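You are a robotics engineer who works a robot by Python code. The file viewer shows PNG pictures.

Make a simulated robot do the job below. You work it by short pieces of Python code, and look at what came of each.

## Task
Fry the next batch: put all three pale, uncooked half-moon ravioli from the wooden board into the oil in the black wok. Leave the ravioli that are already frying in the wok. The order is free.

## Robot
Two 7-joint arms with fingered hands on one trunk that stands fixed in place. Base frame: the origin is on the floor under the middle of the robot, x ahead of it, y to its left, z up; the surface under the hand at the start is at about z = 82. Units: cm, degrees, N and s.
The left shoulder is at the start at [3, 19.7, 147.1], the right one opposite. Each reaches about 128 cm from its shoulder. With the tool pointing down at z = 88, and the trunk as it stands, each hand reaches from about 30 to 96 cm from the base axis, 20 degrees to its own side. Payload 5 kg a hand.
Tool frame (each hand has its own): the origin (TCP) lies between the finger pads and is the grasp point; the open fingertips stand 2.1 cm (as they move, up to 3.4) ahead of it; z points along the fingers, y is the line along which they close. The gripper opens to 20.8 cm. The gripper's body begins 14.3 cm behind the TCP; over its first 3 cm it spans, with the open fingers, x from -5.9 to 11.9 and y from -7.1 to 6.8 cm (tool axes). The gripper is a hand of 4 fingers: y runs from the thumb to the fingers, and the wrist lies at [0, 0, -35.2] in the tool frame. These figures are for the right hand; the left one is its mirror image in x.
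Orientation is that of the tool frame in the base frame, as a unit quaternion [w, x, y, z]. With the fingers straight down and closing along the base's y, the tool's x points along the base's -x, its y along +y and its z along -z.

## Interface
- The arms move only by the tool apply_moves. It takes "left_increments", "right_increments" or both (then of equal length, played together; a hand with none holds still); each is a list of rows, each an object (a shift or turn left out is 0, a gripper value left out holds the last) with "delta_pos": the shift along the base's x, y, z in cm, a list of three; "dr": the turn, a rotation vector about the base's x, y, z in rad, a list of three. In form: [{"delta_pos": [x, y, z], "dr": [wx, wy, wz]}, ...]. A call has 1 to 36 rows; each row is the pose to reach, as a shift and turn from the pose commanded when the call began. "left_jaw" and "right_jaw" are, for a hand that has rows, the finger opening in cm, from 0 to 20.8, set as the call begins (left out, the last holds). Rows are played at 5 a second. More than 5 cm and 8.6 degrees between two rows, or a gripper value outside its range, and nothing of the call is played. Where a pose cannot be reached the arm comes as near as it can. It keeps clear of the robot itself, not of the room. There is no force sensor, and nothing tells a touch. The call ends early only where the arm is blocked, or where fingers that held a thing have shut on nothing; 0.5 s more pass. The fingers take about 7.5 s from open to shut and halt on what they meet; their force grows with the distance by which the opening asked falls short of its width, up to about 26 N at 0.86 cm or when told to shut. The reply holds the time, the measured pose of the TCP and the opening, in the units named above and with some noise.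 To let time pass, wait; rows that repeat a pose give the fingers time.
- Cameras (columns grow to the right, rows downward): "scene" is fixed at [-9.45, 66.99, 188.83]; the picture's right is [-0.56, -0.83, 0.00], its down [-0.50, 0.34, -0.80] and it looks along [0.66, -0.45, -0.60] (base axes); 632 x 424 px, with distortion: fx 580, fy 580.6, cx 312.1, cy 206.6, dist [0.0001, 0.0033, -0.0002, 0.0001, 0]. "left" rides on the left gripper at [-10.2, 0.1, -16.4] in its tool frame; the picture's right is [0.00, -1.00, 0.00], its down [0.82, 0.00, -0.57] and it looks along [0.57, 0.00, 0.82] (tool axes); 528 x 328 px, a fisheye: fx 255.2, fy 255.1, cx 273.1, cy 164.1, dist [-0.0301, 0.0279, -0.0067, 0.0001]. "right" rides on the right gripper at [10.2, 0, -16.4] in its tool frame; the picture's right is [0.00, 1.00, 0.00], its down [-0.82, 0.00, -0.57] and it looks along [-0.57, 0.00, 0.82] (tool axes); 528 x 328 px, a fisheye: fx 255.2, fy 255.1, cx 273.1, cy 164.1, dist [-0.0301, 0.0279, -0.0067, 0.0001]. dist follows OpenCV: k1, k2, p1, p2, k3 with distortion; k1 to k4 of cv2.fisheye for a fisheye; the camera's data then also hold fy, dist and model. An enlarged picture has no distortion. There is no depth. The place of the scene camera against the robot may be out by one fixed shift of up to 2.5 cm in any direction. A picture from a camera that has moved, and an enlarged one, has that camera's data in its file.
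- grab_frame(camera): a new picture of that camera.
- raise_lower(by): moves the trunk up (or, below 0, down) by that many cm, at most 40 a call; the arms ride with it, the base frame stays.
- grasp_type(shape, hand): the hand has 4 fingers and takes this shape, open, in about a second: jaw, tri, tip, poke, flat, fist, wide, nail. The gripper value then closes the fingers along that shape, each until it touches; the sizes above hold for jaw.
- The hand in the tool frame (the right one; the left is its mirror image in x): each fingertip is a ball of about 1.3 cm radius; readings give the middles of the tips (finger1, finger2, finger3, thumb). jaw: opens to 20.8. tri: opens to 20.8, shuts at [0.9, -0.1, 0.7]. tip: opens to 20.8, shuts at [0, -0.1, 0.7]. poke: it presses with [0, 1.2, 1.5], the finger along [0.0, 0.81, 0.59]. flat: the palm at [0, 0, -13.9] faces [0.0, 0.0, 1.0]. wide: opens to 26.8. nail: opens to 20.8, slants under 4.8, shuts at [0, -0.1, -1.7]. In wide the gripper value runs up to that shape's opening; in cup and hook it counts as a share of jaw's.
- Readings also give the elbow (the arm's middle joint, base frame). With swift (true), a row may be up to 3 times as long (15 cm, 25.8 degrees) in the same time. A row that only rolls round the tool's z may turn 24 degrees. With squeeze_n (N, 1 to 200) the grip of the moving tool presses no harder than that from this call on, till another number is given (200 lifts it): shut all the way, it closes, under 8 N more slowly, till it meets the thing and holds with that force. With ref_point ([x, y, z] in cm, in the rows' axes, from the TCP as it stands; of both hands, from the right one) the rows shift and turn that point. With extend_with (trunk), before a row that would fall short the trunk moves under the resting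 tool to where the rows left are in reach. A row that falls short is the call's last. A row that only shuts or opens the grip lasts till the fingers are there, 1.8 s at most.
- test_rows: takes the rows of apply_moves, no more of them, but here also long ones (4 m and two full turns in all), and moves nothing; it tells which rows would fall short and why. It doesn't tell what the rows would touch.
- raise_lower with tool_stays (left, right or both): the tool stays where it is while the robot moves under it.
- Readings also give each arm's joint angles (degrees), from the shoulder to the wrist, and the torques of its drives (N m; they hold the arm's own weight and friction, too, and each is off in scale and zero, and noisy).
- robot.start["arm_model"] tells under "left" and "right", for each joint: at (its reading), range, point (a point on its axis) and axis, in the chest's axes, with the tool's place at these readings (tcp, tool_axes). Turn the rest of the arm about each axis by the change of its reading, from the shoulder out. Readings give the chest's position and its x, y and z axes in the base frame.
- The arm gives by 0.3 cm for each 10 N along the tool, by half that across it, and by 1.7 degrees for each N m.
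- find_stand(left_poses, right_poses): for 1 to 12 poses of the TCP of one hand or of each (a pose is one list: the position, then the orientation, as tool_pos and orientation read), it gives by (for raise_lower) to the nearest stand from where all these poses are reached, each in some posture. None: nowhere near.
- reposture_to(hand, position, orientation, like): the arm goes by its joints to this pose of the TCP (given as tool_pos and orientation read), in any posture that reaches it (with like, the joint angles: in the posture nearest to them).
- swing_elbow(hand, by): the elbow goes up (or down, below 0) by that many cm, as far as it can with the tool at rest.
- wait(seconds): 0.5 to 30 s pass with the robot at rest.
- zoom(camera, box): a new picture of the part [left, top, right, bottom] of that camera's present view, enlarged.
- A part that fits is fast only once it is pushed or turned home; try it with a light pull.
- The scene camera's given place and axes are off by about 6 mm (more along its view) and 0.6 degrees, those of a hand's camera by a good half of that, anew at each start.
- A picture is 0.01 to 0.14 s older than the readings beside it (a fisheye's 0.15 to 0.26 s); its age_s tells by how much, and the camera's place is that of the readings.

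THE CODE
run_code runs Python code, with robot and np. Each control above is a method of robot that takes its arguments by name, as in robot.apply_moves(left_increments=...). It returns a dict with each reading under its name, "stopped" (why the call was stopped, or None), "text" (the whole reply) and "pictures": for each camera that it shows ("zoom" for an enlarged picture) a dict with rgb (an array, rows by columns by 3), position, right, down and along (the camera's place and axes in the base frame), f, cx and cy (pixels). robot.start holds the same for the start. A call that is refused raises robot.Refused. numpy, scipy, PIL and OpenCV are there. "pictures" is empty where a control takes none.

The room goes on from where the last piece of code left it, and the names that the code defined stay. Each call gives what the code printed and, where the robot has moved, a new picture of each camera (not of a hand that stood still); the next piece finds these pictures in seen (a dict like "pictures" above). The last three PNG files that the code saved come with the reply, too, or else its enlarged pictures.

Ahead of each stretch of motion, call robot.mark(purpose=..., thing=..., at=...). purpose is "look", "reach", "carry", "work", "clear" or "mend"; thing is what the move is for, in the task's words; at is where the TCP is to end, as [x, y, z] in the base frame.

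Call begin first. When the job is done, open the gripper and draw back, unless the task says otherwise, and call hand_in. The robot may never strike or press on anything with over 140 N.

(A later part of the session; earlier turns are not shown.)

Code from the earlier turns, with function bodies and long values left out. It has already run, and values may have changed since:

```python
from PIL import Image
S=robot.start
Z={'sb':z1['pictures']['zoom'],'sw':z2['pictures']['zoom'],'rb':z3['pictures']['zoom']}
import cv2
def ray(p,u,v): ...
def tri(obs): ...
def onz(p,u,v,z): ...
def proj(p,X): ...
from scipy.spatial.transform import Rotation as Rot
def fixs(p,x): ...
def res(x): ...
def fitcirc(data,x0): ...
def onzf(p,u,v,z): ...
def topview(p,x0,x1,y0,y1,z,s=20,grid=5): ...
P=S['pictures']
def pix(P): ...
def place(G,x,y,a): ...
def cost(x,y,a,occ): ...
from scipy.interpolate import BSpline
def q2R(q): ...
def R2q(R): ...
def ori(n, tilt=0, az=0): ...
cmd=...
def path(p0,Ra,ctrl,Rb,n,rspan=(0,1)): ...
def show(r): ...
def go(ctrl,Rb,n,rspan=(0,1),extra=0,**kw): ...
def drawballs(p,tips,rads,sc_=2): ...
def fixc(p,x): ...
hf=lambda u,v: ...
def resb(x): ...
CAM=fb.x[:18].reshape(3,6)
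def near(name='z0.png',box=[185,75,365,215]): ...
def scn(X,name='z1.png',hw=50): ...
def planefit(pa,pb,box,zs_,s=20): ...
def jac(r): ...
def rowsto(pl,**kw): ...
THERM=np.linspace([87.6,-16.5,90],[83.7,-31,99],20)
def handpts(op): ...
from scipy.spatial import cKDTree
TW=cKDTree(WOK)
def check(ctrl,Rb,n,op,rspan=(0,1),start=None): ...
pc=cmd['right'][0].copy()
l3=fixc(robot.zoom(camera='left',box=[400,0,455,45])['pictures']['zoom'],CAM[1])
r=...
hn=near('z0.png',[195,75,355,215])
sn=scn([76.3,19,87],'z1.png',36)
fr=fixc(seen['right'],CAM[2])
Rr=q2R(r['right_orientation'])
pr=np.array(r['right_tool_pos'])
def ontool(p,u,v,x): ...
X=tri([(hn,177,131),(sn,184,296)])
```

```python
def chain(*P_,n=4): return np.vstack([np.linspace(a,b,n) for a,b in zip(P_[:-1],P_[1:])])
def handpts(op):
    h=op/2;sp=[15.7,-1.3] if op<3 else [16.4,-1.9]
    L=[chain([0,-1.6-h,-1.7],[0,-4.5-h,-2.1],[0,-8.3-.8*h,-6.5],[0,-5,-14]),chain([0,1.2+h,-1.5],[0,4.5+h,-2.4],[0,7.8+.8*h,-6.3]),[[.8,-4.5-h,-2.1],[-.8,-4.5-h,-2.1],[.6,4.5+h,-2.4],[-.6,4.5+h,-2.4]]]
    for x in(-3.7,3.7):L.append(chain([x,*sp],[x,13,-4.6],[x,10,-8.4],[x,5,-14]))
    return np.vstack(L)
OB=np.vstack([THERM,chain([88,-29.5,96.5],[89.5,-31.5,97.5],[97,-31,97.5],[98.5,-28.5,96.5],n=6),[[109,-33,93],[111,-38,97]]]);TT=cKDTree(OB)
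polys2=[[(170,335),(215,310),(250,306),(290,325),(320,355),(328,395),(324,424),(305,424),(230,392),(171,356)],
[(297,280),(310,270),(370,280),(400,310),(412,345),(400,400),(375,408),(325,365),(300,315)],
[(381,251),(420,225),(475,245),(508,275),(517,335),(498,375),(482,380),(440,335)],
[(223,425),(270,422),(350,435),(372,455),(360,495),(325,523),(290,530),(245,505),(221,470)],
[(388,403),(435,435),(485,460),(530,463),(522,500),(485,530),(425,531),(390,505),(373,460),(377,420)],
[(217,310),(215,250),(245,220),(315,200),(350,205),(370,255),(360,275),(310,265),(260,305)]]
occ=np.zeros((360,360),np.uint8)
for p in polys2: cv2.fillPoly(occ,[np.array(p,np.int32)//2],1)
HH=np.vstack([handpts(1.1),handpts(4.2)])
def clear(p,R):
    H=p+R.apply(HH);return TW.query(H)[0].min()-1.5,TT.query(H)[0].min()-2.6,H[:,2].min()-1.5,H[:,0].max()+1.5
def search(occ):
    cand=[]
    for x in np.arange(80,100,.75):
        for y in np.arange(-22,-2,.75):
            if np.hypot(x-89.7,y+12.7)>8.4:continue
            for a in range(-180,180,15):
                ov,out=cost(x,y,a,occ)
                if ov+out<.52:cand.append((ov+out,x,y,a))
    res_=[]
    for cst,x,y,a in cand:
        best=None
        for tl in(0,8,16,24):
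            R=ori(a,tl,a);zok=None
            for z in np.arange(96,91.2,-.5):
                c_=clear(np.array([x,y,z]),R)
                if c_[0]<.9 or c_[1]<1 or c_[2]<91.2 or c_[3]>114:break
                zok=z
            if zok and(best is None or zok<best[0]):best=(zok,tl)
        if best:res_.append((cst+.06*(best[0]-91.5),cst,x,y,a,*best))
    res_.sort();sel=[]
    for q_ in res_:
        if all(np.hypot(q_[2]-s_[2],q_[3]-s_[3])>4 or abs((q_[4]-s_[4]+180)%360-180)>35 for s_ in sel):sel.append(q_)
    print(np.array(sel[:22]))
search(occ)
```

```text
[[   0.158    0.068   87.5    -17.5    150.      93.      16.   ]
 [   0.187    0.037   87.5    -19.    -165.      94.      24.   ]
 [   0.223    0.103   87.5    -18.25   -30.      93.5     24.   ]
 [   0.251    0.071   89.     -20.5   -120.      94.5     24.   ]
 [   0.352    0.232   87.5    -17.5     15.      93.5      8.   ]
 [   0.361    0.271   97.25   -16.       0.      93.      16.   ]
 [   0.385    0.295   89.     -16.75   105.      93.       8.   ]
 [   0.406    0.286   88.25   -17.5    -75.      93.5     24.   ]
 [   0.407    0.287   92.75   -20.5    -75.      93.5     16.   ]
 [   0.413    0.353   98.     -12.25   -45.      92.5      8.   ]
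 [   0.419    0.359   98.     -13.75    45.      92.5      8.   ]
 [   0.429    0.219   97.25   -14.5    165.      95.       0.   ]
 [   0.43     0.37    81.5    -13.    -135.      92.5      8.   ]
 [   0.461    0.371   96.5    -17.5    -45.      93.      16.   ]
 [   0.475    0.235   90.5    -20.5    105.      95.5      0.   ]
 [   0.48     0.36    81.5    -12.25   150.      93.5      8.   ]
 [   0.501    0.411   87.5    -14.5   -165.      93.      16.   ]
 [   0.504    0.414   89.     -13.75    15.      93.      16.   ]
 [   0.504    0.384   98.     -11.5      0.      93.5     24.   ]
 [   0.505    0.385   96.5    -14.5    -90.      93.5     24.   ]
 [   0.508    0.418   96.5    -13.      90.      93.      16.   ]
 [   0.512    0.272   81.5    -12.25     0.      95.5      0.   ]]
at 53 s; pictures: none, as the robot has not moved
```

```python
RAV=np.array([[x,y,z] for x in(-4,4) for y in(-2,1.5) for z in (.8,)])
Rb=ori(-10,16,-15);ctrl=[[75.5,19,101],[86,1,104],[97.1,-16.2,104],[97.1,-16.2,92.7]]
check(ctrl,Rb,22,1.1,(.05,.8));print(clear(np.array([96.9,-16.3,92.85]),Rb),cost(96.9,-16.3,-10,occ))
print(robot.test_rows(right_increments=path(*cmd['right'],ctrl,Rb,22,(.05,.8)))['text'])
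```

```text
x y z | wok therm rav xmax zmin step
[[ 76.5  19.7  87.7   8.2  26.9  16.7  94.2  87.6   0.3]
 [ 76.5  19.7  88.6   8.   26.9  16.2  94.1  88.4   0.9]
 [ 76.4  19.5  90.    7.5  26.7  15.4  94.1  89.8   1.4]
 [ 76.4  19.1  91.9   6.8  26.5  14.3  94.1  91.9   1.9]
 [ 76.6  18.4  94.2   5.8  26.3  12.9  94.2  94.3   2.4]
 [ 77.1  17.1  96.7   5.1  25.9  11.2  94.7  96.8   2.9]
 [ 78.1  15.   99.    5.2  25.2   9.2  95.6  99.1   3.2]
 [ 79.6  12.4 100.8   6.1  24.2   7.1  97.  100.8   3.5]
 [ 81.3   9.2 102.    7.5  23.1   5.8  98.7 102.    3.8]
 [ 83.3   5.9 102.7   7.   22.3   5.6 100.6 102.6   4. ]
 [ 85.4   2.4 103.1   6.8  21.4   6.6 102.6 102.9   4. ]
 [ 87.5  -1.  103.4   7.   19.1   6.1 104.6 103.    4. ]
 [ 89.6  -4.3 103.5   8.5  16.9   7.5 106.6 103.    4. ]
 [ 91.6  -7.5 103.3  10.7  14.4   9.5 108.5 102.7   3.8]
 [ 93.5 -10.5 102.6  10.5  12.1  10.4 110.2 101.8   3.5]
 [ 95.  -13.  101.2   9.7   9.9   9.7 111.7 100.4   3.2]
 [ 96.1 -14.7  99.3   7.6   7.7   7.6 112.8  98.4   2.8]
 [ 96.7 -15.6  97.1   5.4   5.9   5.3 113.4  96.3   2.4]
 [ 97.  -16.   95.3   4.    4.4   3.6 113.7  94.4   1.9]
 [ 97.1 -16.2  93.8   3.1   3.5   2.5 113.8  93.    1.4]
 [ 97.1 -16.2  93.    2.5   2.9   1.8 113.8  92.2   0.9]
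 [ 97.1 -16.2  92.7   2.3   2.8   1.5 113.8  91.9   0.3]]
(np.float64(1.6632273944201699), np.float64(1.3056132492630783), np.float64(91.5371469404482), np.float64(114.08822055032454)) (np.float64(0.30357142857142855), np.float64(0.011773520888085651))
every row is in reach
right fingertips at the last pose, as now bent (base frame): [[112.2, -15.2, 98.5], [98.2, -16.5, 94.8], [110.9, -22.4, 98.7], [94.4, -15.8, 94.1]]
at 53 s; pictures: scene
```

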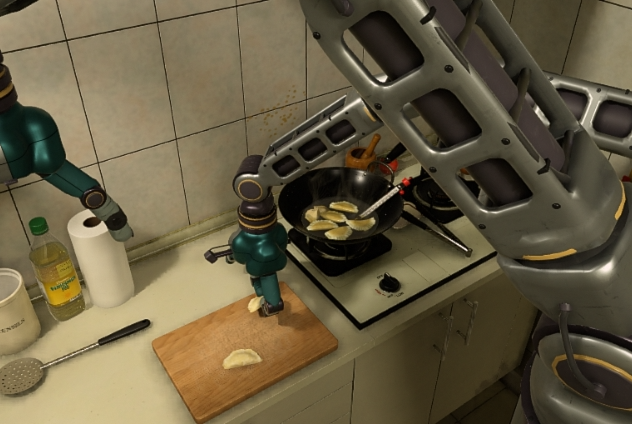

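```python
Rb=ori(-22,16,-24);ctrl=[[75.5,19,101],[86,1,104],[96.7,-16.4,104],[96.7,-16.4,92.7]]
print(clear(np.array([96.5,-16.5,92.85]),Rb),cost(96.5,-16.5,-22,occ))
robot.mark(purpose='carry',thing='second uncooked raviolo, into the oil in the wok',at=[96.7,-16.4,92.7])
r=go(ctrl,Rb,22,(.05,.8))
hn=near('z0.png',[170,40,380,230]);sn=scn([93,-13,92],'z1.png',55)
```

```text
(np.float64(1.8135935673197996), np.float64(1.5945677395677458), np.float64(91.5428555405619), np.float64(113.53796621446338)) (np.float64(0.3958333333333333), np.float64(0.0008127758284309571))
t 57.9 stopped None
right_tool_pos [96.53, -16.47, 92.86]
right_orientation [0.117, 0.82, 0.555, 0.072]
right_grip_width 1.07
right_fingertips [[3.67, 15.77, -1.4], [0.06, 1.75, -1.54], [-3.77, 15.8, -1.46], [-0.03, -2.22, -1.9]]
right_joint angles [1.9, 79.7, 4.1, 50.6, -46.4, 42.6, 50.7]
right_joint torques [-20.84, -60.85, 9.42, -17.29, -1.35, -0.49, 0.41]
right_elbow [50.73, -22.18, 150.85]
chest position [0.84, 0.26, 146.86]
tips base [[111.65, -18.52, 98.45], [97.73, -16.87, 94.82], [108.89, -25.43, 98.61], [94.06, -15.49, 94.08]]
at 58 s; pictures: scene, right, z0.png, z1.png
```

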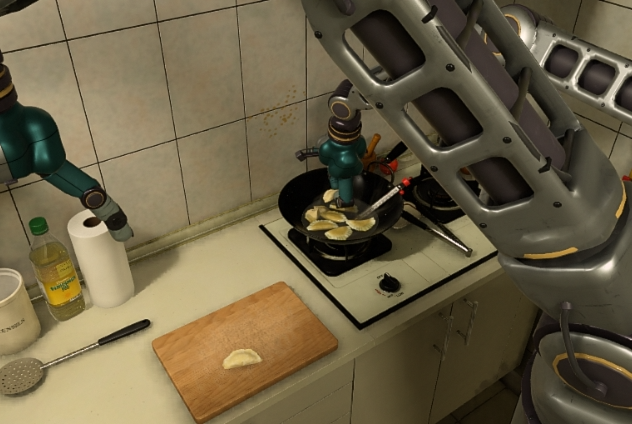

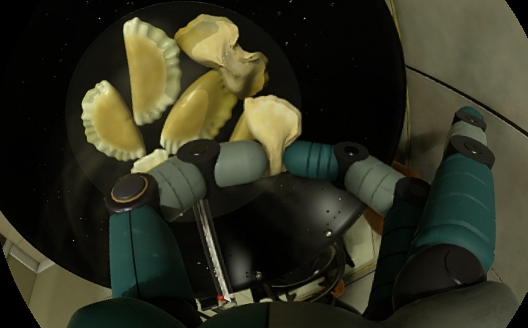

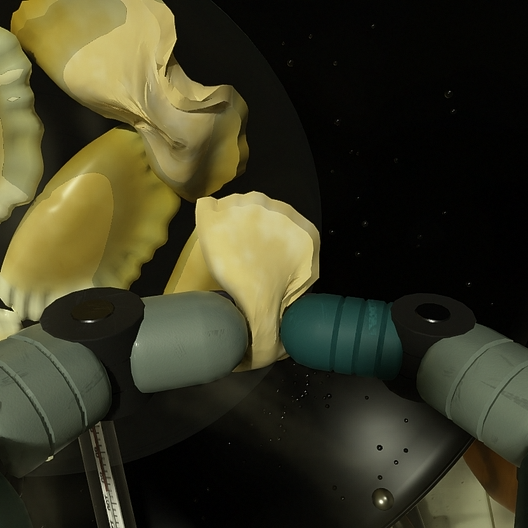

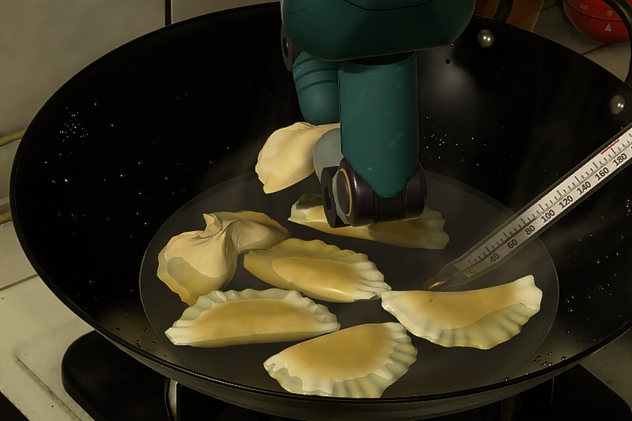

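```python
robot.mark(purpose='clear',thing='second raviolo, let go in the oil',at=[96.8,-16.5,92.3])
r=go([[96.8,-16.5,92.3]],None,2,extra=6,right_jaw=4.5)
hn=near('z0.png',[170,40,380,230]);sn=scn([93,-13,92],'z1.png',55)
```

```text
t 60.0 stopped None
right_tool_pos [96.74, -16.62, 92.55]
right_orientation [0.117, 0.821, 0.554, 0.072]
right_grip_width 4.44
right_fingertips [[3.67, 15.77, -1.4], [0.04, 3.54, -1.53], [-3.77, 15.8, -1.46], [-0.03, -3.79, -1.78]]
right_joint angles [2.1, 80.1, 4.1, 50.2, -46.4, 42.4, 50.5]
right_joint torques [-20.54, -59.88, 9.39, -17.54, -1.26, -0.43, 0.39]
right_elbow [50.56, -22.34, 150.37]
chest position [0.83, 0.26, 146.86]
tips base [[111.85, -18.72, 98.14], [99.54, -17.68, 94.98], [109.07, -25.62, 98.29], [92.9, -15.09, 93.23]]
at 60 s; pictures: scene, right, z0.png, z1.png
```

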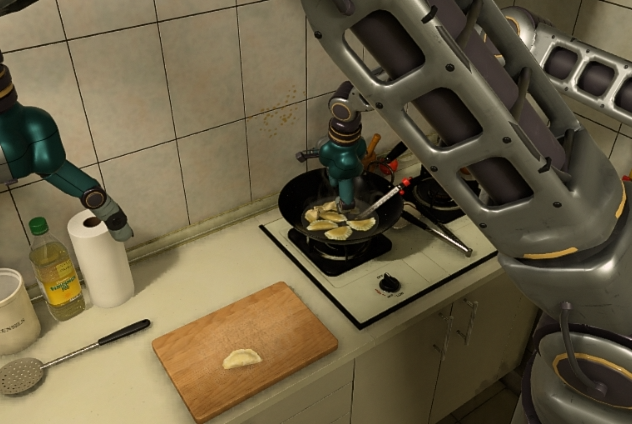

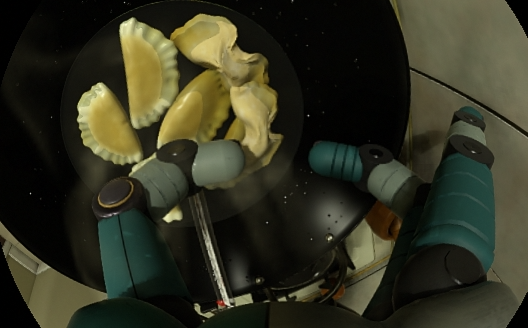

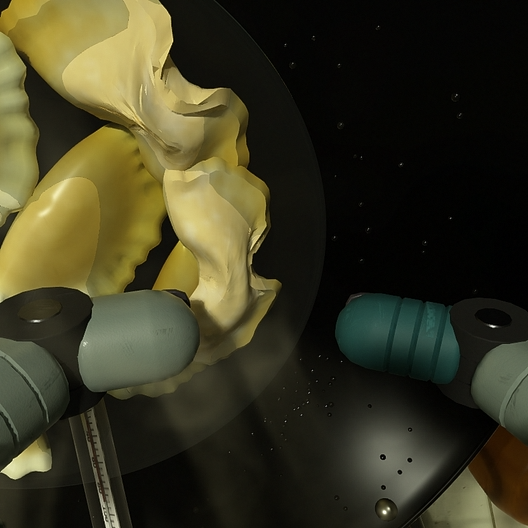

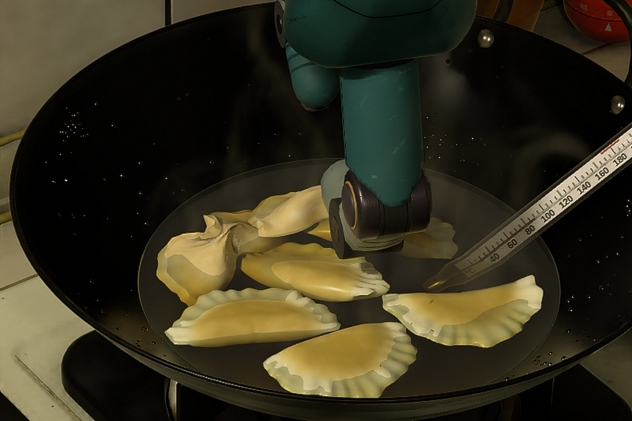

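```python
def path(p0,Ra,ctrl,Rb,n,rspan=(0,1)):
    C=np.vstack([p0]+[np.array(c,float) for c in ctrl]);k=min(3,len(C)-1)
    kn=np.r_[[0]*k,np.linspace(0,1,len(C)-k+1),[1]*k]
    Q=BSpline(kn,C,k)(np.linspace(0,1,400));L=np.r_[0,np.cumsum(np.linalg.norm(np.diff(Q,axis=0),axis=1)+1e-9)]
    t=np.arange(1,n+1)/n;s=(1-np.cos(np.pi*t))/2
    Pp=np.stack([np.interp(s*L[-1],L,Q[:,i]) for i in range(3)],1)
    u=np.linspace(0,1,201);v=np.cumsum(np.clip(np.minimum(u,1-u)/.1,0,1));sr=np.interp(np.clip((t-rspan[0])/(rspan[1]-rspan[0]),0,1),u,v/v[-1])
    def split(R):
        z=R.apply([0,0,1]);ax=np.cross([0,0,-1],z);nn=np.linalg.norm(ax);tv=ax/max(nn,1e-9)*np.arcsin(nn)
        y=(Rot.from_rotvec(-tv)*R).apply([0,1,0]);return tv,(np.degrees(np.arctan2(y[1],y[0]))+100)%360-100
    (ta,na),(tb,nb)=split(Ra),split(Rb);rows=[];prev=np.zeros(3)
    for p,w_ in zip(Pp,sr):
        rv=(Rot.from_rotvec(ta+(tb-ta)*w_)*ori(na+(nb-na)*w_)*Ra.inv()).as_rotvec()
        if np.linalg.norm(rv-prev)>3: rv=rv*(1-2*np.pi/np.linalg.norm(rv))
        prev=rv;rows.append({'delta_pos':(p-p0).tolist(),'dr':rv.tolist()})
    return rows
Rb=ori(161);ctrl=[[95.5,-15.5,104],[82,6,104],[67.45,30.75,101],[67.45,30.75,87]]
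check(ctrl,Rb,30,4.8,(.13,.95))
rows=path(*cmd['right'],ctrl,Rb,30,(.13,.95))
print(max(np.degrees((Rot.from_rotvec(a['dr'])*Rot.from_rotvec(b['dr']).inv()).magnitude()) for a,b in zip(rows[1:],rows[:-1])))
p0,Ra=cmd['right']
def row(p,R):
    rv=(R*Ra.inv()).as_rotvec()
    if rv[2]<-1: rv=rv*(1-2*np.pi/np.linalg.norm(rv))
    return {'delta_pos':(np.array(p)-p0).tolist(),'dr':rv.tolist()}
print(robot.test_rows(right_increments=rows+[row([67.4,30.7,83.5],Rb),row([70,20,103],Rb),row([81.5,-12.5,103],ori(165,14,170)),row([81.5,-12.5,92.5],ori(165,14,170))])['text'])
```

```text
x y z | wok therm rav xmax zmin step
[[ 96.8 -16.5  92.5   1.2   1.5   1.7 113.8  91.1   0.2]
 [ 96.7 -16.4  93.    1.6   1.8   2.2 113.7  91.7   0.6]
 [ 96.6 -16.3  94.    2.3   2.6   3.  113.6  92.6   0.9]
 [ 96.3 -16.   95.2   3.3   3.6   4.2 113.4  93.9   1.3]
 [ 95.9 -15.5  96.7   4.8   5.    5.8 113.1  95.4   1.7]
 [ 95.2 -14.6  98.4   6.6   6.4   7.6 112.6  97.1   2. ]
 [ 94.3 -13.2 100.    8.4   8.1   9.3 111.6  98.8   2.3]
 [ 93.1 -11.4 101.3   9.    9.9  10.3 110.3 100.3   2.6]
 [ 91.7  -9.2 102.3   9.5  11.7  10.2 109.2 101.5   2.8]
 [ 90.1  -6.7 103.    9.9  13.6   8.8 107.6 102.4   3.1]
 [ 88.3  -3.9 103.4   9.   15.4   7.2 105.5 103.    3.2]
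 [ 86.6  -1.1 103.5   8.1  17.2   6.  103.1 103.3   3.4]
 [ 84.7   1.9 103.5   7.5  19.1   6.  100.2 103.4   3.5]
 [ 82.8   5.  103.4   7.2  21.1   7.1  97.  103.4   3.6]
 [ 81.    8.1 103.2   7.8  23.3   6.9  93.5 103.3   3.6]
 [ 79.1  11.2 102.9   8.6  25.6   8.2  89.8 102.7   3.6]
 [ 77.2  14.3 102.5   9.9  28.   10.7  85.9 102.1   3.6]
 [ 75.5  17.3 102.   11.7  30.4  13.7  81.9 101.4   3.5]
 [ 73.8  20.1 101.3  13.7  32.7  16.9  77.9 100.6   3.4]
 [ 72.2  22.7 100.3  15.7  34.4  20.1  75.6  99.6   3.2]
 [ 70.8  25.1  98.9  17.   36.   23.1  75.2  98.3   3.1]
 [ 69.6  27.1  97.3  18.   37.5  25.7  75.5  96.7   2.8]
 [ 68.7  28.6  95.4  19.   38.7  26.9  75.9  95.    2.6]
 [ 68.1  29.6  93.5  20.   39.7  27.7  76.5  93.2   2.3]
 [ 67.8  30.2  91.6  21.   40.6  28.3  77.2  91.6   2. ]
 [ 67.6  30.5  90.   22.1  41.6  28.6  77.9  90.    1.7]
 [ 67.5  30.7  88.7  23.1  42.4  28.9  78.4  88.7   1.3]
 [ 67.5  30.7  87.8  23.6  42.8  29.2  78.6  87.8   0.9]
 [ 67.5  30.7  87.2  23.7  42.8  29.3  78.6  87.2   0.6]
 [ 67.4  30.8  87.   23.7  42.8  29.4  78.6  87.    0.2]]
8.297060210485084
every row is in reach
right fingertips at the last pose, as now bent (base frame): [[66.0, -12.2, 98.0], [78.4, -11.8, 95.0], [67.9, -5.1, 97.8], [85.4, -13.7, 93.5]]
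at 60 s; pictures: scene
```

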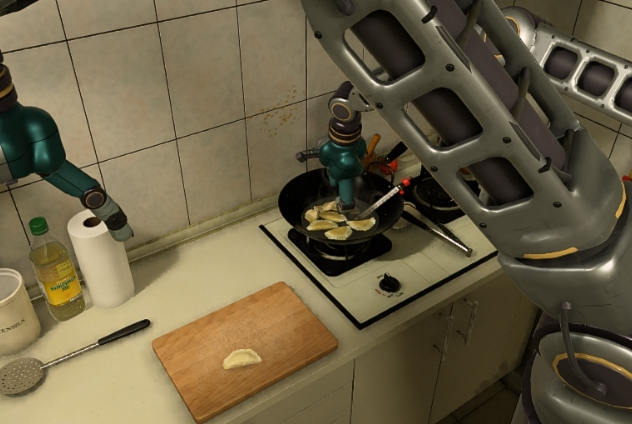

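```python
robot.mark(purpose='reach',thing='third uncooked raviolo on the wooden board',at=[67.4,30.7,83.6])
r=go(ctrl,Rb,30,(.13,.95),right_jaw=4.8)
hn=near('z0.png');sn=scn([90,-12,91],'z1.png',55)
im=topview(hn,60,74,24,38,84.2,40,1)
tp=np.array(r['right_tool_pos'])+q2R(r['right_orientation']).apply(r['right_fingertips'])
for T,rr in zip(tp[[1,3]],(1.3,1.45)):cv2.circle(im,(int((38-T[1])*40),int((74-T[0])*40)),int(rr*40),(255,0,0),1)
Image.fromarray(im).save('t1.png')
```

```text
t 66.7 stopped None
right_tool_pos [67.22, 30.58, 87.15]
right_orientation [-0.001, -0.581, 0.814, -0.001]
right_grip_width 4.82
right_fingertips [[3.73, 16.34, -2.02], [0.03, 3.59, -1.48], [-3.78, 16.41, -1.95], [-0.02, -3.84, -1.81]]
right_joint angles [-14.9, 95.0, 32.2, 58.1, -67.1, 58.3, -93.9]
right_joint torques [-16.38, -54.0, 18.68, -8.44, -0.1, 0.7, 0.37]
right_elbow [48.17, -3.57, 144.52]
chest position [0.61, 0.51, 146.9]
tips base [[50.56, 32.37, 89.17], [63.82, 31.72, 88.63], [52.93, 39.49, 89.08], [70.86, 29.36, 88.96]]
at 67 s; pictures: scene, right, z0.png, z1.png, t1.png
```

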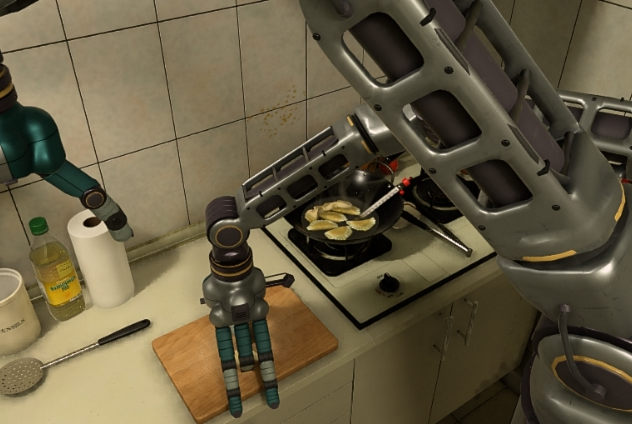

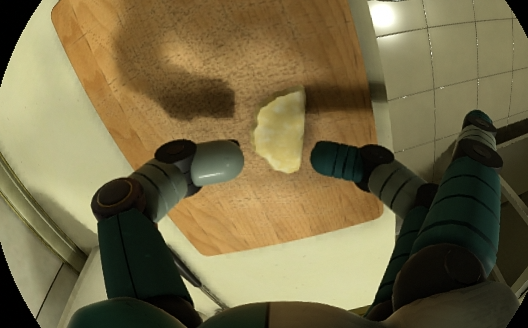

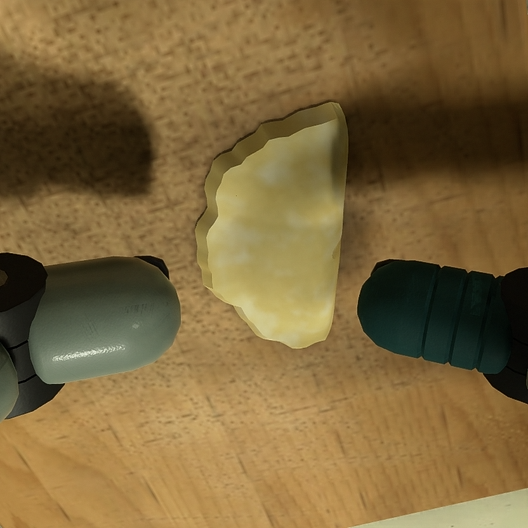

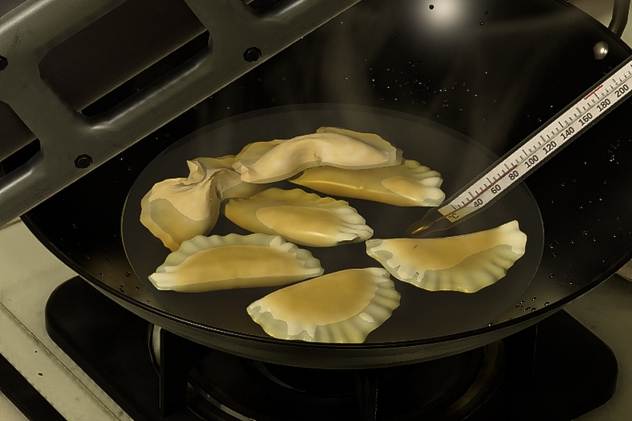

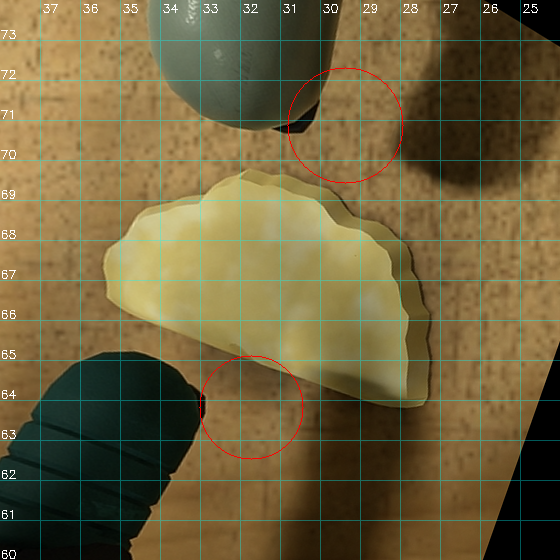

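```python
sw3=sn
r=go([[67.3,30.8,83.5]],None,6)
pc=cmd['right'][0].copy()
r=rowsto([pc]*9,right_jaw=1.3)
for i in range(5):
    ft=np.array(r['right_fingertips'])
    if ft[1,1]-ft[3,1]<4.25:break
    r=robot.wait(seconds=.7);print(r['t'],r['right_grip_width'],r['right_fingertips'])
hn=near('z0.png',[205,85,345,215])
Image.fromarray(topview(sw3,72,108,-30,6,90.1)).save('t2.png')
```

```text
t 68.1 stopped None
right_tool_pos [67.19, 30.75, 83.87]
right_orientation [-0.001, -0.58, 0.815, -0.001]
right_grip_width 4.79
right_fingertips [[3.73, 16.34, -2.02], [0.01, 3.62, -1.7], [-3.78, 16.41, -1.95], [-0.02, -3.84, -1.81]]
right_joint angles [-15.2, 98.0, 31.2, 55.0, -67.1, 57.0, -94.9]
right_joint torques [-14.6, -51.41, 16.02, -7.03, -0.2, 0.67, 0.41]
right_elbow [47.56, -2.68, 142.19]
chest position [0.57, 0.49, 146.91]
tips base [[50.53, 32.58, 85.89], [63.77, 31.93, 85.57], [52.92, 39.7, 85.8], [70.83, 29.52, 85.68]]
t 71.4 stopped None
right_tool_pos [67.25, 30.71, 83.8]
right_orientation [0.0, -0.58, 0.815, -0.001]
right_grip_width 1.25
right_fingertips [[3.74, 14.37, -0.28], [-0.04, 1.72, -1.6], [-3.71, 14.25, -0.34], [-0.02, -2.19, -1.9]]
right_joint angles [-15.2, 98.1, 31.2, 55.0, -67.2, 56.8, -94.8]
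right_joint torques [-15.7, -50.67, 16.8, -6.63, 0.15, 0.75, 0.4]
right_elbow [47.56, -2.68, 142.19]
chest position [0.59, 0.49, 146.9]
tips base [[52.45, 31.88, 84.06], [65.64, 31.31, 85.4], [55.0, 38.88, 84.11], [69.32, 30.01, 85.7]]
at 71 s; pictures: scene, right, z0.png, t2.png
```

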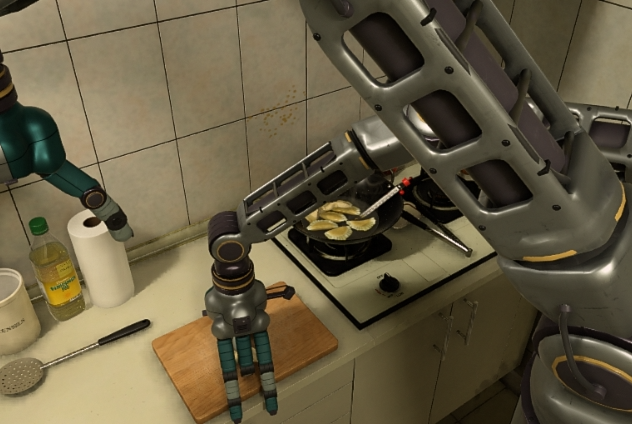

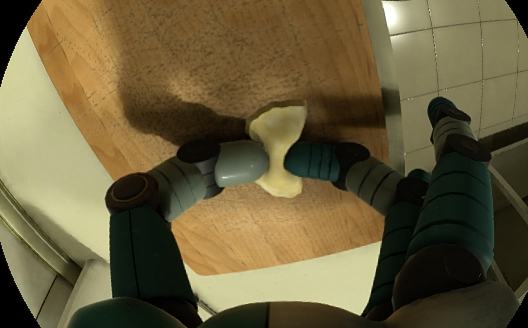

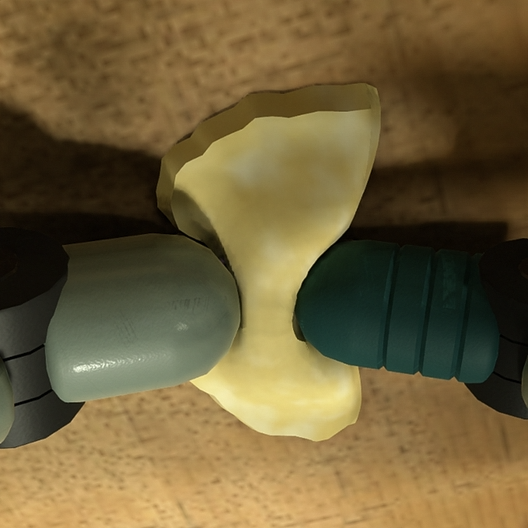

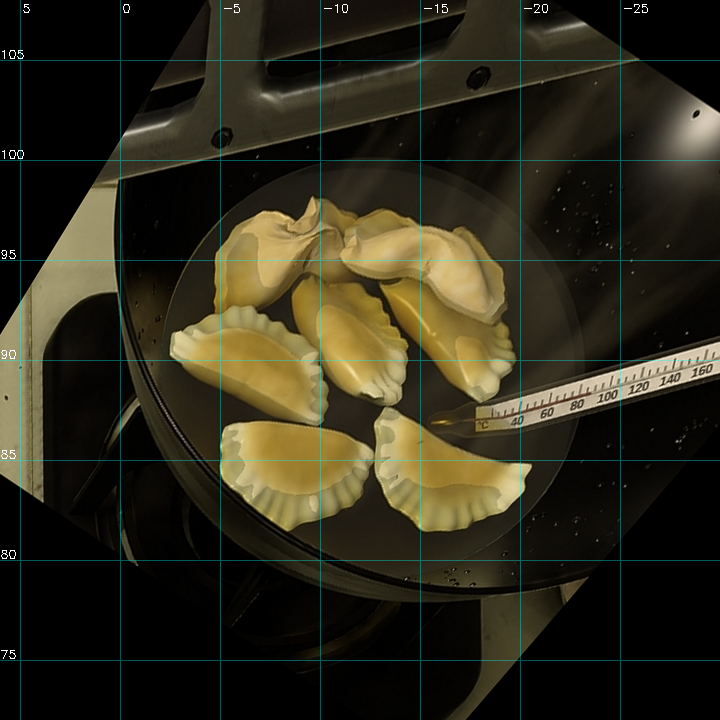

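```python
robot.mark(purpose='carry',thing='third uncooked raviolo, into the oil in the wok',at=[82.3,-12.4,92.5])
r=rowsto([pc+[0,0,z] for z in (.3,.7,1.3,2.1,2.9,3.6,4)])
hn=near('z0.png',[195,75,355,215])
l3=fixc(robot.zoom(camera='left',box=[360,15,420,70])['pictures']['zoom'],CAM[1]);Image.fromarray(l3['rgb']).save('z2.png')
for tl in(12,16,20):
    for z in (92.3,92.8,93.3):print(tl,z,np.round(clear(np.array([82.2,-12.4,z]),ori(175,tl,177)),2))
Rb=ori(175,15,177);ctrl=[[67.5,30,101],[76,6,104],[82.4,-12.35,104],[82.4,-12.35,92.7]]
check(ctrl,Rb,24,1.1,(.15,.8))
print(robot.test_rows(right_increments=path(*cmd['right'],ctrl,Rb,24,(.15,.8)))['text'])
```

```text
t 73.2 stopped None
right_tool_pos [67.18, 30.75, 87.63]
right_orientation [-0.001, -0.58, 0.815, -0.001]
right_grip_width 1.05
right_fingertips [[3.73, 16.05, -1.62], [-0.03, 1.78, -1.53], [-3.66, 15.93, -1.51], [0.05, -2.18, -1.86]]
right_joint angles [-14.7, 94.6, 32.9, 58.8, -67.7, 58.7, -93.3]
right_joint torques [-16.66, -54.01, 19.04, -8.02, -0.06, 0.78, 0.34]
right_elbow [48.34, -3.52, 145.09]
chest position [0.62, 0.44, 146.94]
tips base [[50.79, 32.49, 89.25], [65.51, 31.37, 89.16], [53.33, 39.43, 89.12], [69.22, 29.99, 89.49]]
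12 92.3 [ 1.2   1.67 91.48 94.77]
12 92.8 [ 1.52  2.03 91.98 94.77]
12 93.3 [ 1.84  2.42 92.48 94.77]
16 92.3 [ 1.68  1.36 90.99 95.05]
16 92.8 [ 1.98  1.69 91.49 95.05]
16 93.3 [ 2.3   2.06 91.99 95.05]
20 92.3 [ 2.16  1.07 90.51 95.26]
20 92.8 [ 2.46  1.37 91.01 95.26]
20 93.3 [ 2.77  1.71 91.51 95.26]
x y z | wok therm rav xmax zmin step
[[ 67.3  30.8  87.8  24.6  43.7  29.3  77.1  87.6   0.3]
 [ 67.3  30.7  88.5  24.5  43.7  29.   77.1  88.4   0.8]
 [ 67.4  30.5  89.8  24.3  43.7  28.5  77.1  89.6   1.3]
 [ 67.5  30.2  91.5  24.   43.6  27.7  77.3  91.3   1.7]
 [ 67.7  29.4  93.5  23.5  43.3  26.6  77.6  93.5   2.2]
 [ 68.2  28.2  95.7  22.7  42.6  25.1  78.2  95.8   2.6]
 [ 68.8  26.3  97.9  21.4  41.3  23.   79.   98.    3. ]
 [ 69.7  23.7  99.7  19.6  39.4  20.5  80.1  99.8   3.3]
 [ 70.8  20.6 101.1  17.1  36.7  17.6  81.3 101.1   3.5]
 [ 72.   17.2 102.   14.2  33.7  14.5  82.7 102.    3.7]
 [ 73.3  13.7 102.6  11.3  30.5  11.4  84.1 102.6   3.9]
 [ 74.6  10.  103.1   8.9  27.2   8.6  85.5 103.    3.9]
 [ 75.9   6.3 103.3   7.3  24.    6.6  86.9 103.1   3.9]
 [ 77.2   2.6 103.5   7.   21.    6.4  88.3 103.2   3.9]
 [ 78.4  -0.9 103.5   7.4  18.2   6.2  89.6 103.1   3.7]
 [ 79.5  -4.2 103.1   7.6  15.5   6.2  90.9 102.6   3.5]
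 [ 80.6  -7.1 102.2   7.9  12.9   6.2  92.  101.6   3.3]
 [ 81.4  -9.5 100.7   7.4  10.3   6.4  93.  100.    2.9]
 [ 82.  -11.1  98.7   6.3   7.7   6.2  93.5  98.    2.6]
 [ 82.2 -11.9  96.7   5.1   5.6   5.3  93.8  95.9   2.2]
 [ 82.4 -12.2  95.    4.3   4.    4.2  93.9  94.2   1.7]
 [ 82.4 -12.3  93.7   3.5   2.8   3.1  94.   93.    1.3]
 [ 82.4 -12.3  93.    3.    2.2   2.5  94.   92.2   0.8]
 [ 82.4 -12.3  92.7   2.8   2.    2.3  94.   92.    0.3]]
every row is in reach
right fingertips at the last pose, as now bent (base frame): [[67.0, -14.8, 98.6], [80.9, -12.3, 94.8], [67.7, -7.4, 98.4], [84.9, -12.7, 94.1]]
at 74 s; pictures: scene, right, z0.png, z2.png
```

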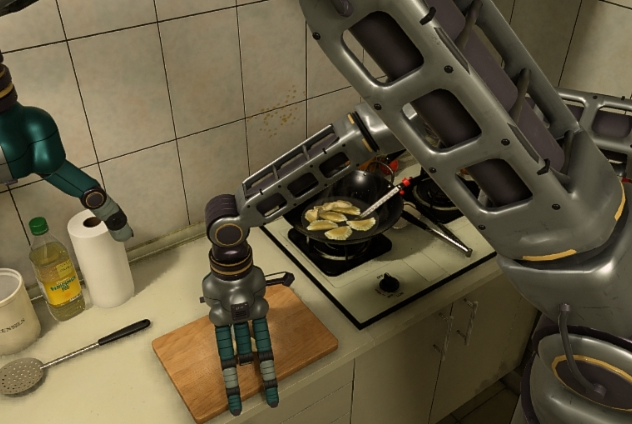

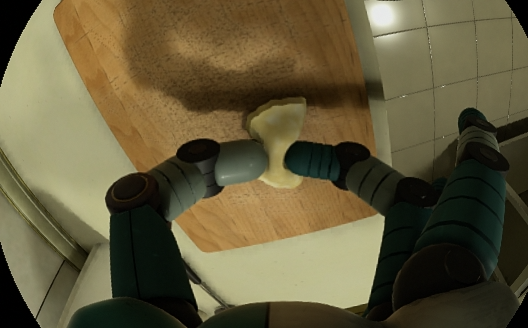

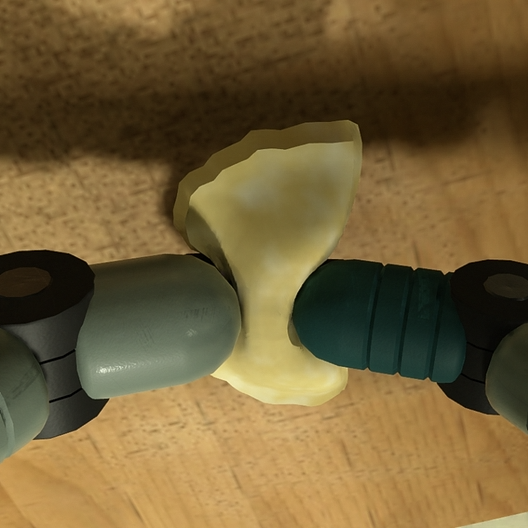

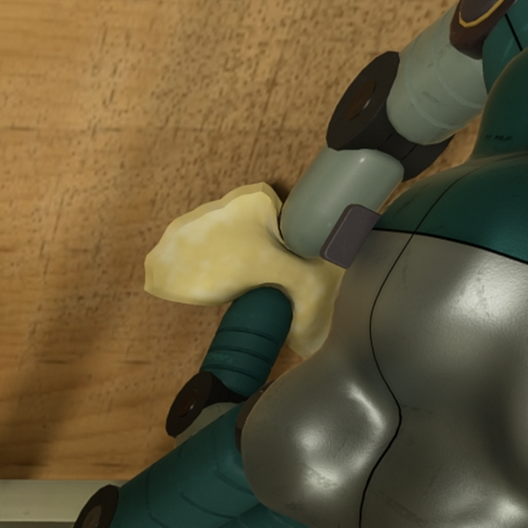

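```python
Rb=ori(175,14,177);ctrl=[[67.5,30,101],[76,6,104],[82.2,-12.2,104],[82.2,-12.2,92.4]]
r=go(ctrl,Rb,24,(.15,.8))
hn=near('z0.png',[150,50,380,240]);sn=scn([87,-13,92],'z1.png',55)
```

```text
t 78.7 stopped None
right_tool_pos [81.99, -12.33, 92.67]
right_orientation [-0.088, -0.671, 0.731, 0.091]
right_grip_width 1.05
right_fingertips [[3.69, 15.96, -1.75], [-0.03, 1.78, -1.53], [-3.66, 15.93, -1.51], [0.05, -2.18, -1.86]]
right_joint angles [11.5, 88.7, 36.6, 38.3, -57.7, 80.4, -154.1]
right_joint torques [-19.63, -58.11, 14.63, -9.25, 0.19, 2.24, 0.4]
right_elbow [50.8, -25.24, 142.51]
chest position [0.64, 0.18, 146.98]
tips base [[66.72, -14.7, 98.39], [80.66, -12.17, 94.6], [67.32, -7.38, 98.11], [84.55, -12.59, 93.92]]
at 79 s; pictures: scene, right, z0.png, z1.png
```

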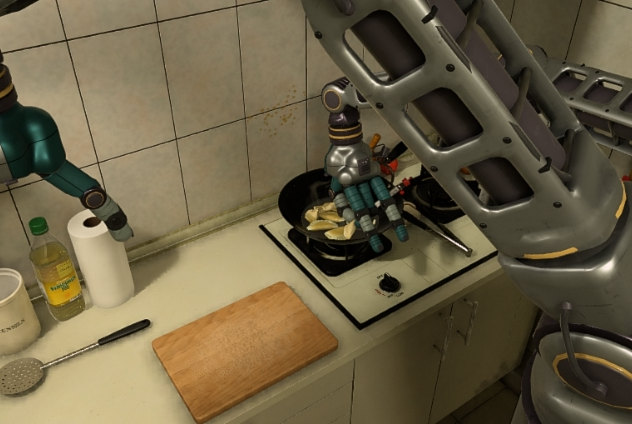

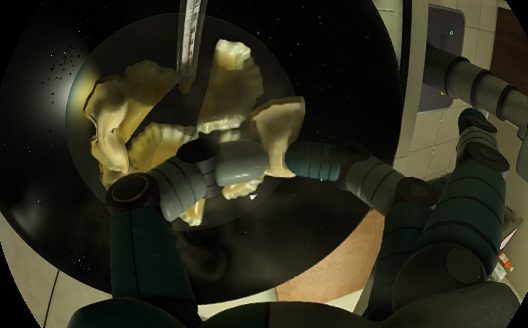

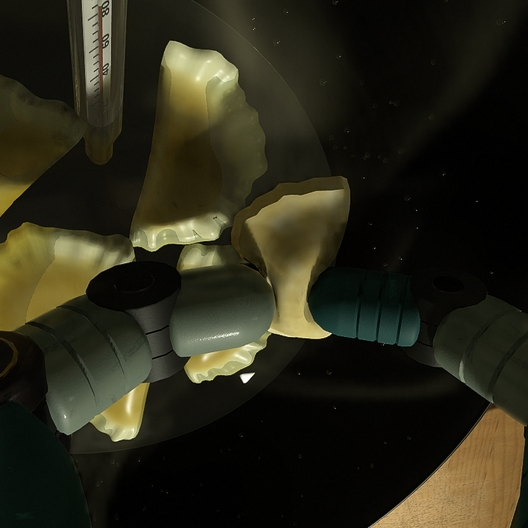

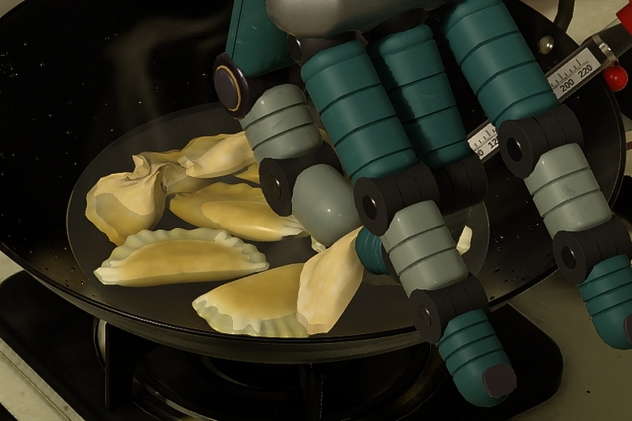

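```python
robot.mark(purpose='clear',thing='third raviolo, let go in the oil',at=[82.2,-12.2,92.15])
r=go([[82.2,-12.2,92.15]],None,2,extra=6,right_jaw=4.5)
hn=near('z0.png',[150,50,380,240]);sn=scn([87,-13,92],'z1.png',55)
```

```text
t 80.8 stopped None
right_tool_pos [82.1, -12.22, 92.43]
right_orientation [-0.088, -0.671, 0.731, 0.09]
right_grip_width 4.37
right_fingertips [[3.67, 16.41, -1.88], [-0.03, 3.53, -1.5], [-3.75, 15.58, -1.32], [-0.01, -3.81, -1.77]]
right_joint angles [11.4, 89.0, 36.5, 38.0, -57.7, 80.3, -154.2]
right_joint torques [-20.05, -56.87, 14.55, -8.65, 0.23, 2.11, 0.44]
right_elbow [50.54, -25.14, 142.08]
chest position [0.63, 0.18, 146.98]
tips base [[66.43, -14.53, 98.37], [79.07, -11.91, 94.76], [67.72, -7.2, 97.57], [86.22, -12.55, 93.19]]
at 81 s; pictures: scene, right, z0.png, z1.png
```

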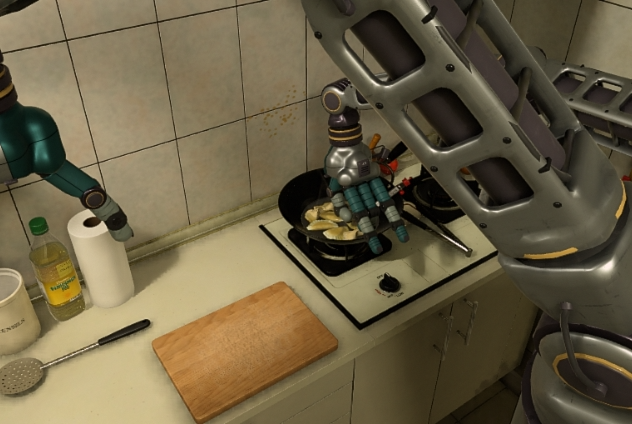

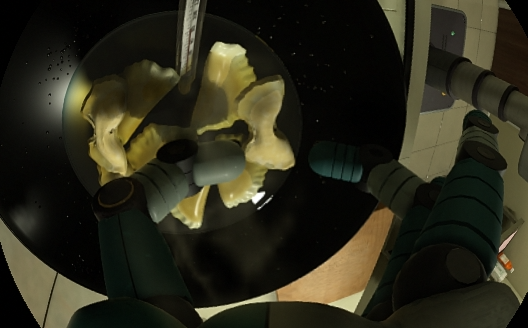

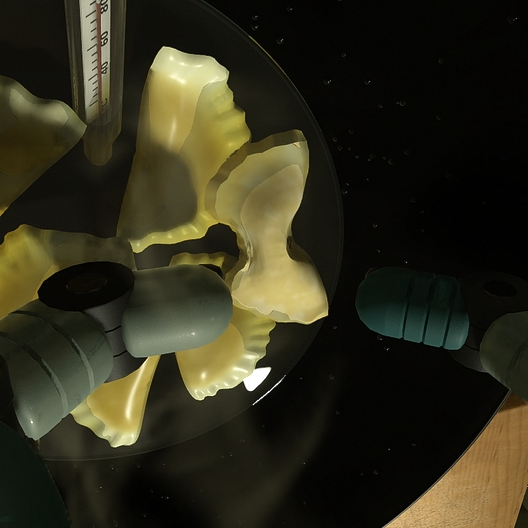

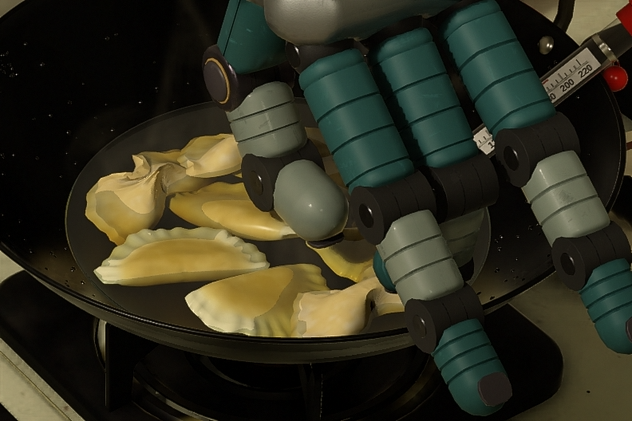

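```python
Rb=ori(175);ctrl=[[82,-12.2,105],[76,-13,114],[66,-15,120]]
rows=path(*cmd['right'],ctrl,Rb,15,(.25,1))[1:]
print(np.round([q_['delta_pos'] for q_ in rows[:4]],1));t_=robot.test_rows(right_increments=rows)['text'];print(t_)
assert 'every row' in t_
robot.mark(purpose='clear',thing='the hand, away from the wok',at=ctrl[-1])
r=robot.apply_moves(right_increments=rows,right_jaw=12);show(r);cmd['right']=(np.array(ctrl[-1],float),Rb)
r=robot.wait(seconds=2);print(r['right_grip_width'])
sn=scn([89,-13,92],'z1.png',75)
fr=fixc(robot.grab_frame(camera='right')['pictures']['right'],CAM[2]);u,v=proj(fr,[89.7,-12.7,90])[0]
hn=near('z0.png',[max(0,int(u-70)),max(0,int(v-70)),int(u+70),int(v+70)])
Image.fromarray(topview(sn,72,108,-30,6,90.1)).save('t2.png')
```

```text
[[-0.  -0.   1.5]
 [-0.2 -0.   3.2]
 [-0.5 -0.1  5.6]
 [-1.1 -0.1  8.4]]
every row is in reach
right fingertips at the last pose, as now bent (base frame): [[49.2, -17.4, 122.1], [62.4, -14.8, 121.7], [50.6, -10.0, 121.5], [69.7, -15.4, 122.0]]
t 83.1 stopped stopped in row 9 (right hand): the arm was blocked; the commanded pose is now the measured one
right_tool_pos [76.03, -13.19, 110.63]
right_orientation [-0.05, -0.675, 0.734, 0.044]
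right_grip_width 12.02
right_fingertips [[3.67, 16.41, -1.88], [0.01, 7.26, 0.88], [-3.68, 16.33, -1.96], [-0.01, -7.48, 0.59]]
right_joint angles [19.4, 63.4, 41.9, 76.9, -58.8, 74.4, -136.7]
right_joint torques [-18.51, -51.41, 22.5, -8.93, 0.2, 1.39, 0.41]
right_elbow [45.52, -37.36, 160.53]
chest position [0.5, 0.26, 146.84]
tips base [[59.77, -15.47, 114.71], [68.74, -12.59, 110.72], [60.47, -8.15, 114.68], [83.34, -13.81, 109.06]]
12.02
at 85 s; pictures: scene, right, z1.png, z0.png, t2.png
```

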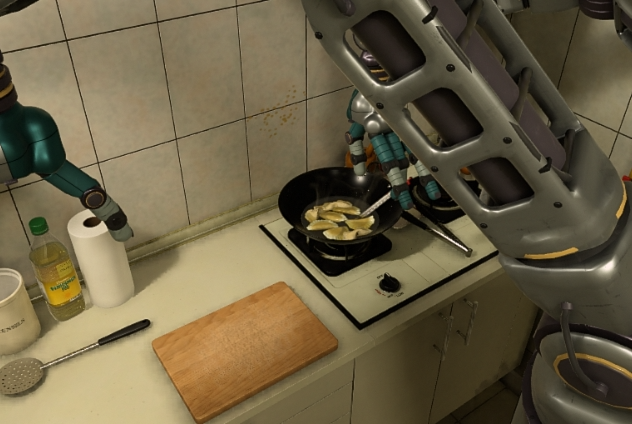

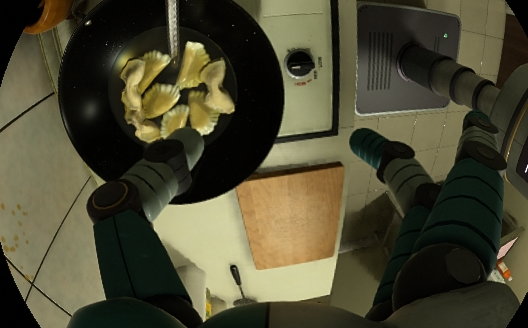

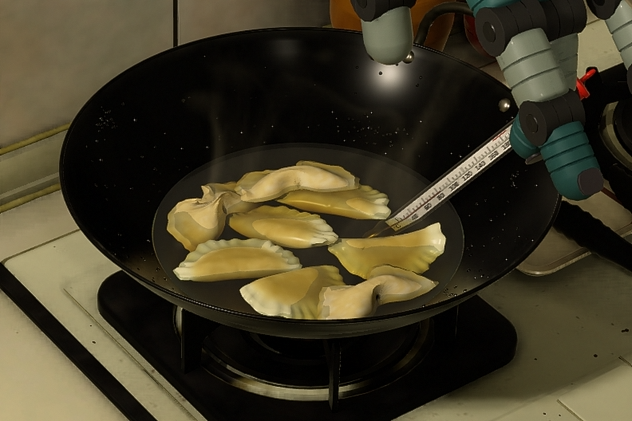

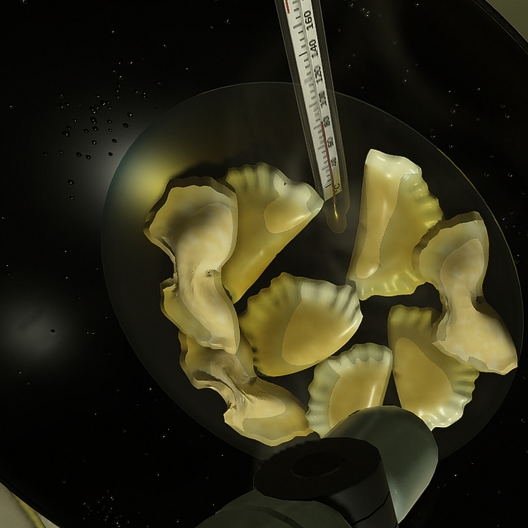

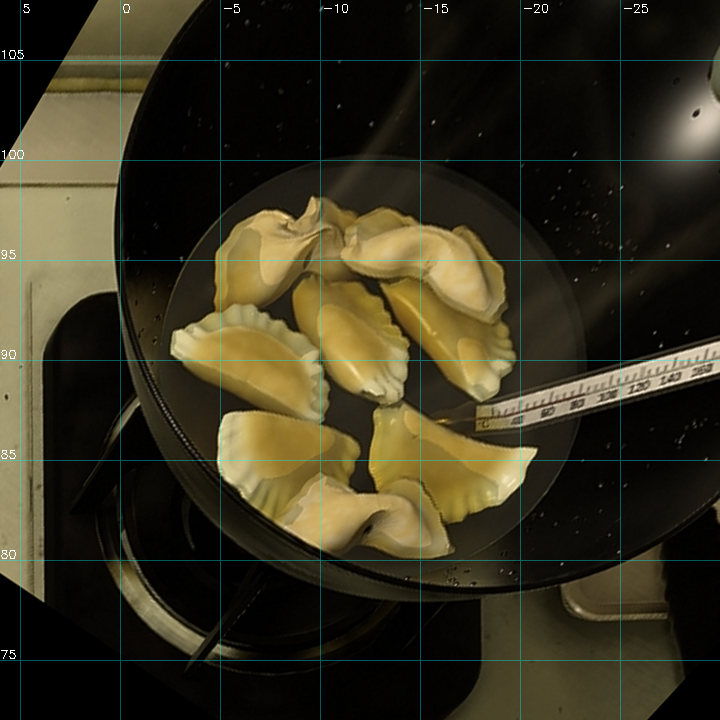

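```python
show(r)
D=[([16.7,34.9,39.9,103.7,-45.9,64.7,-44.5],[-12.84,-40.04,18.87,-14.39,-0.28,0.54,0.4]),([-16.8,75.7,12.3,83.0,-50.7,41.2,50.2],[-15.09,-51.79,14.95,-11.06,-0.5,0.54,0.44]),
([8.0,77.9,19.4,54.4,-50.4,42.5,7.6],[-19.81,-59.25,15.53,-14.08,-0.58,-1.12,0.43]),([-15.9,87.6,10.9,55.5,-40.1,50.8,59.1],[-17.7,-58.22,12.32,-13.71,-0.63,0.43,0.47]),
([1.9,79.7,4.1,50.6,-46.4,42.6,50.7],[-20.84,-60.85,9.42,-17.29,-1.35,-0.49,0.41]),([-14.9,95.0,32.2,58.1,-67.1,58.3,-93.9],[-16.38,-54.0,18.68,-8.44,-0.1,0.7,0.37]),([11.5,88.7,36.6,38.3,-57.7,80.4,-154.1],[-19.63,-58.11,14.63,-9.25,0.19,2.24,0.4])]
def feats(qj):
    m=S['arm_model']['right'];pt=np.array(m['point']);ax=np.array(m['axis']);tcp=np.array(m['tcp']);dq=np.radians(np.array(qj)-m['at'])
    for i in range(7):
        R=Rot.from_rotvec(ax[i]*dq[i])
        if i<6: pt[i+1:]=pt[i]+R.apply(pt[i+1:]-pt[i]);ax[i+1:]=R.apply(ax[i+1:])
        tcp=pt[i]+R.apply(tcp-pt[i])
    return np.array([[1]+[np.cross(ax[j],X-pt[j])[2]/100 for X in(pt[3],pt[5],tcp)] for j in range(4)]),pt
F=np.array([feats(a)[0] for a,b in D]);T=np.array([b for a,b in D]);Fn,ptn=feats(r['right_joint angles'])
print('free-air torques',[round(float(Fn[j]@np.linalg.lstsq(F[:,j],T[:,j],rcond=None)[0]),1) for j in range(4)]);print(ptn+r['chest position'])
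a=robot.zoom(camera='scene',box=[290,0,632,230])['pictures']['zoom'];Image.fromarray(a['rgb']).save('z0.png')
now=robot.grab_frame(camera='scene')['pictures']['scene']['rgb']
Image.fromarray(np.hstack([P['scene']['rgb'],now])).save('z1.png')
Image.fromarray(robot.grab_frame(camera='left')['pictures']['left']['rgb']).save('z2.png')
```

```text
t 85.1 stopped None
right_tool_pos [75.99, -13.12, 110.77]
right_orientation [-0.05, -0.676, 0.734, 0.046]
right_grip_width 12.02
right_fingertips [[3.67, 16.41, -1.88], [0.01, 7.26, 0.88], [-3.68, 16.33, -1.96], [-0.01, -7.48, 0.59]]
right_joint angles [19.4, 63.5, 41.9, 76.9, -58.8, 74.4, -136.7]
right_joint torques [-17.66, -51.2, 22.24, -8.99, 0.21, 1.51, 0.37]
right_elbow [45.72, -37.29, 160.41]
chest position [0.71, 0.2, 146.98]
tips base [[59.74, -15.43, 114.89], [68.7, -12.53, 110.88], [60.43, -8.11, 114.88], [83.3, -13.72, 109.17]]
free-air torques [-17.5, -50.6, 22.6, -9.4]
[[  3.2   -13.49  130.43 ]
 [  3.14  -19.6   147.15 ]
 [ 15.232 -25.807 151.741]
 [ 45.773 -37.2   160.55 ]
 [ 58.869 -31.233 157.239]
 [ 80.316 -13.215 146.401]
 [ 79.433 -13.195 139.457]]
at 85 s; pictures: z0.png, z1.png, z2.png
```

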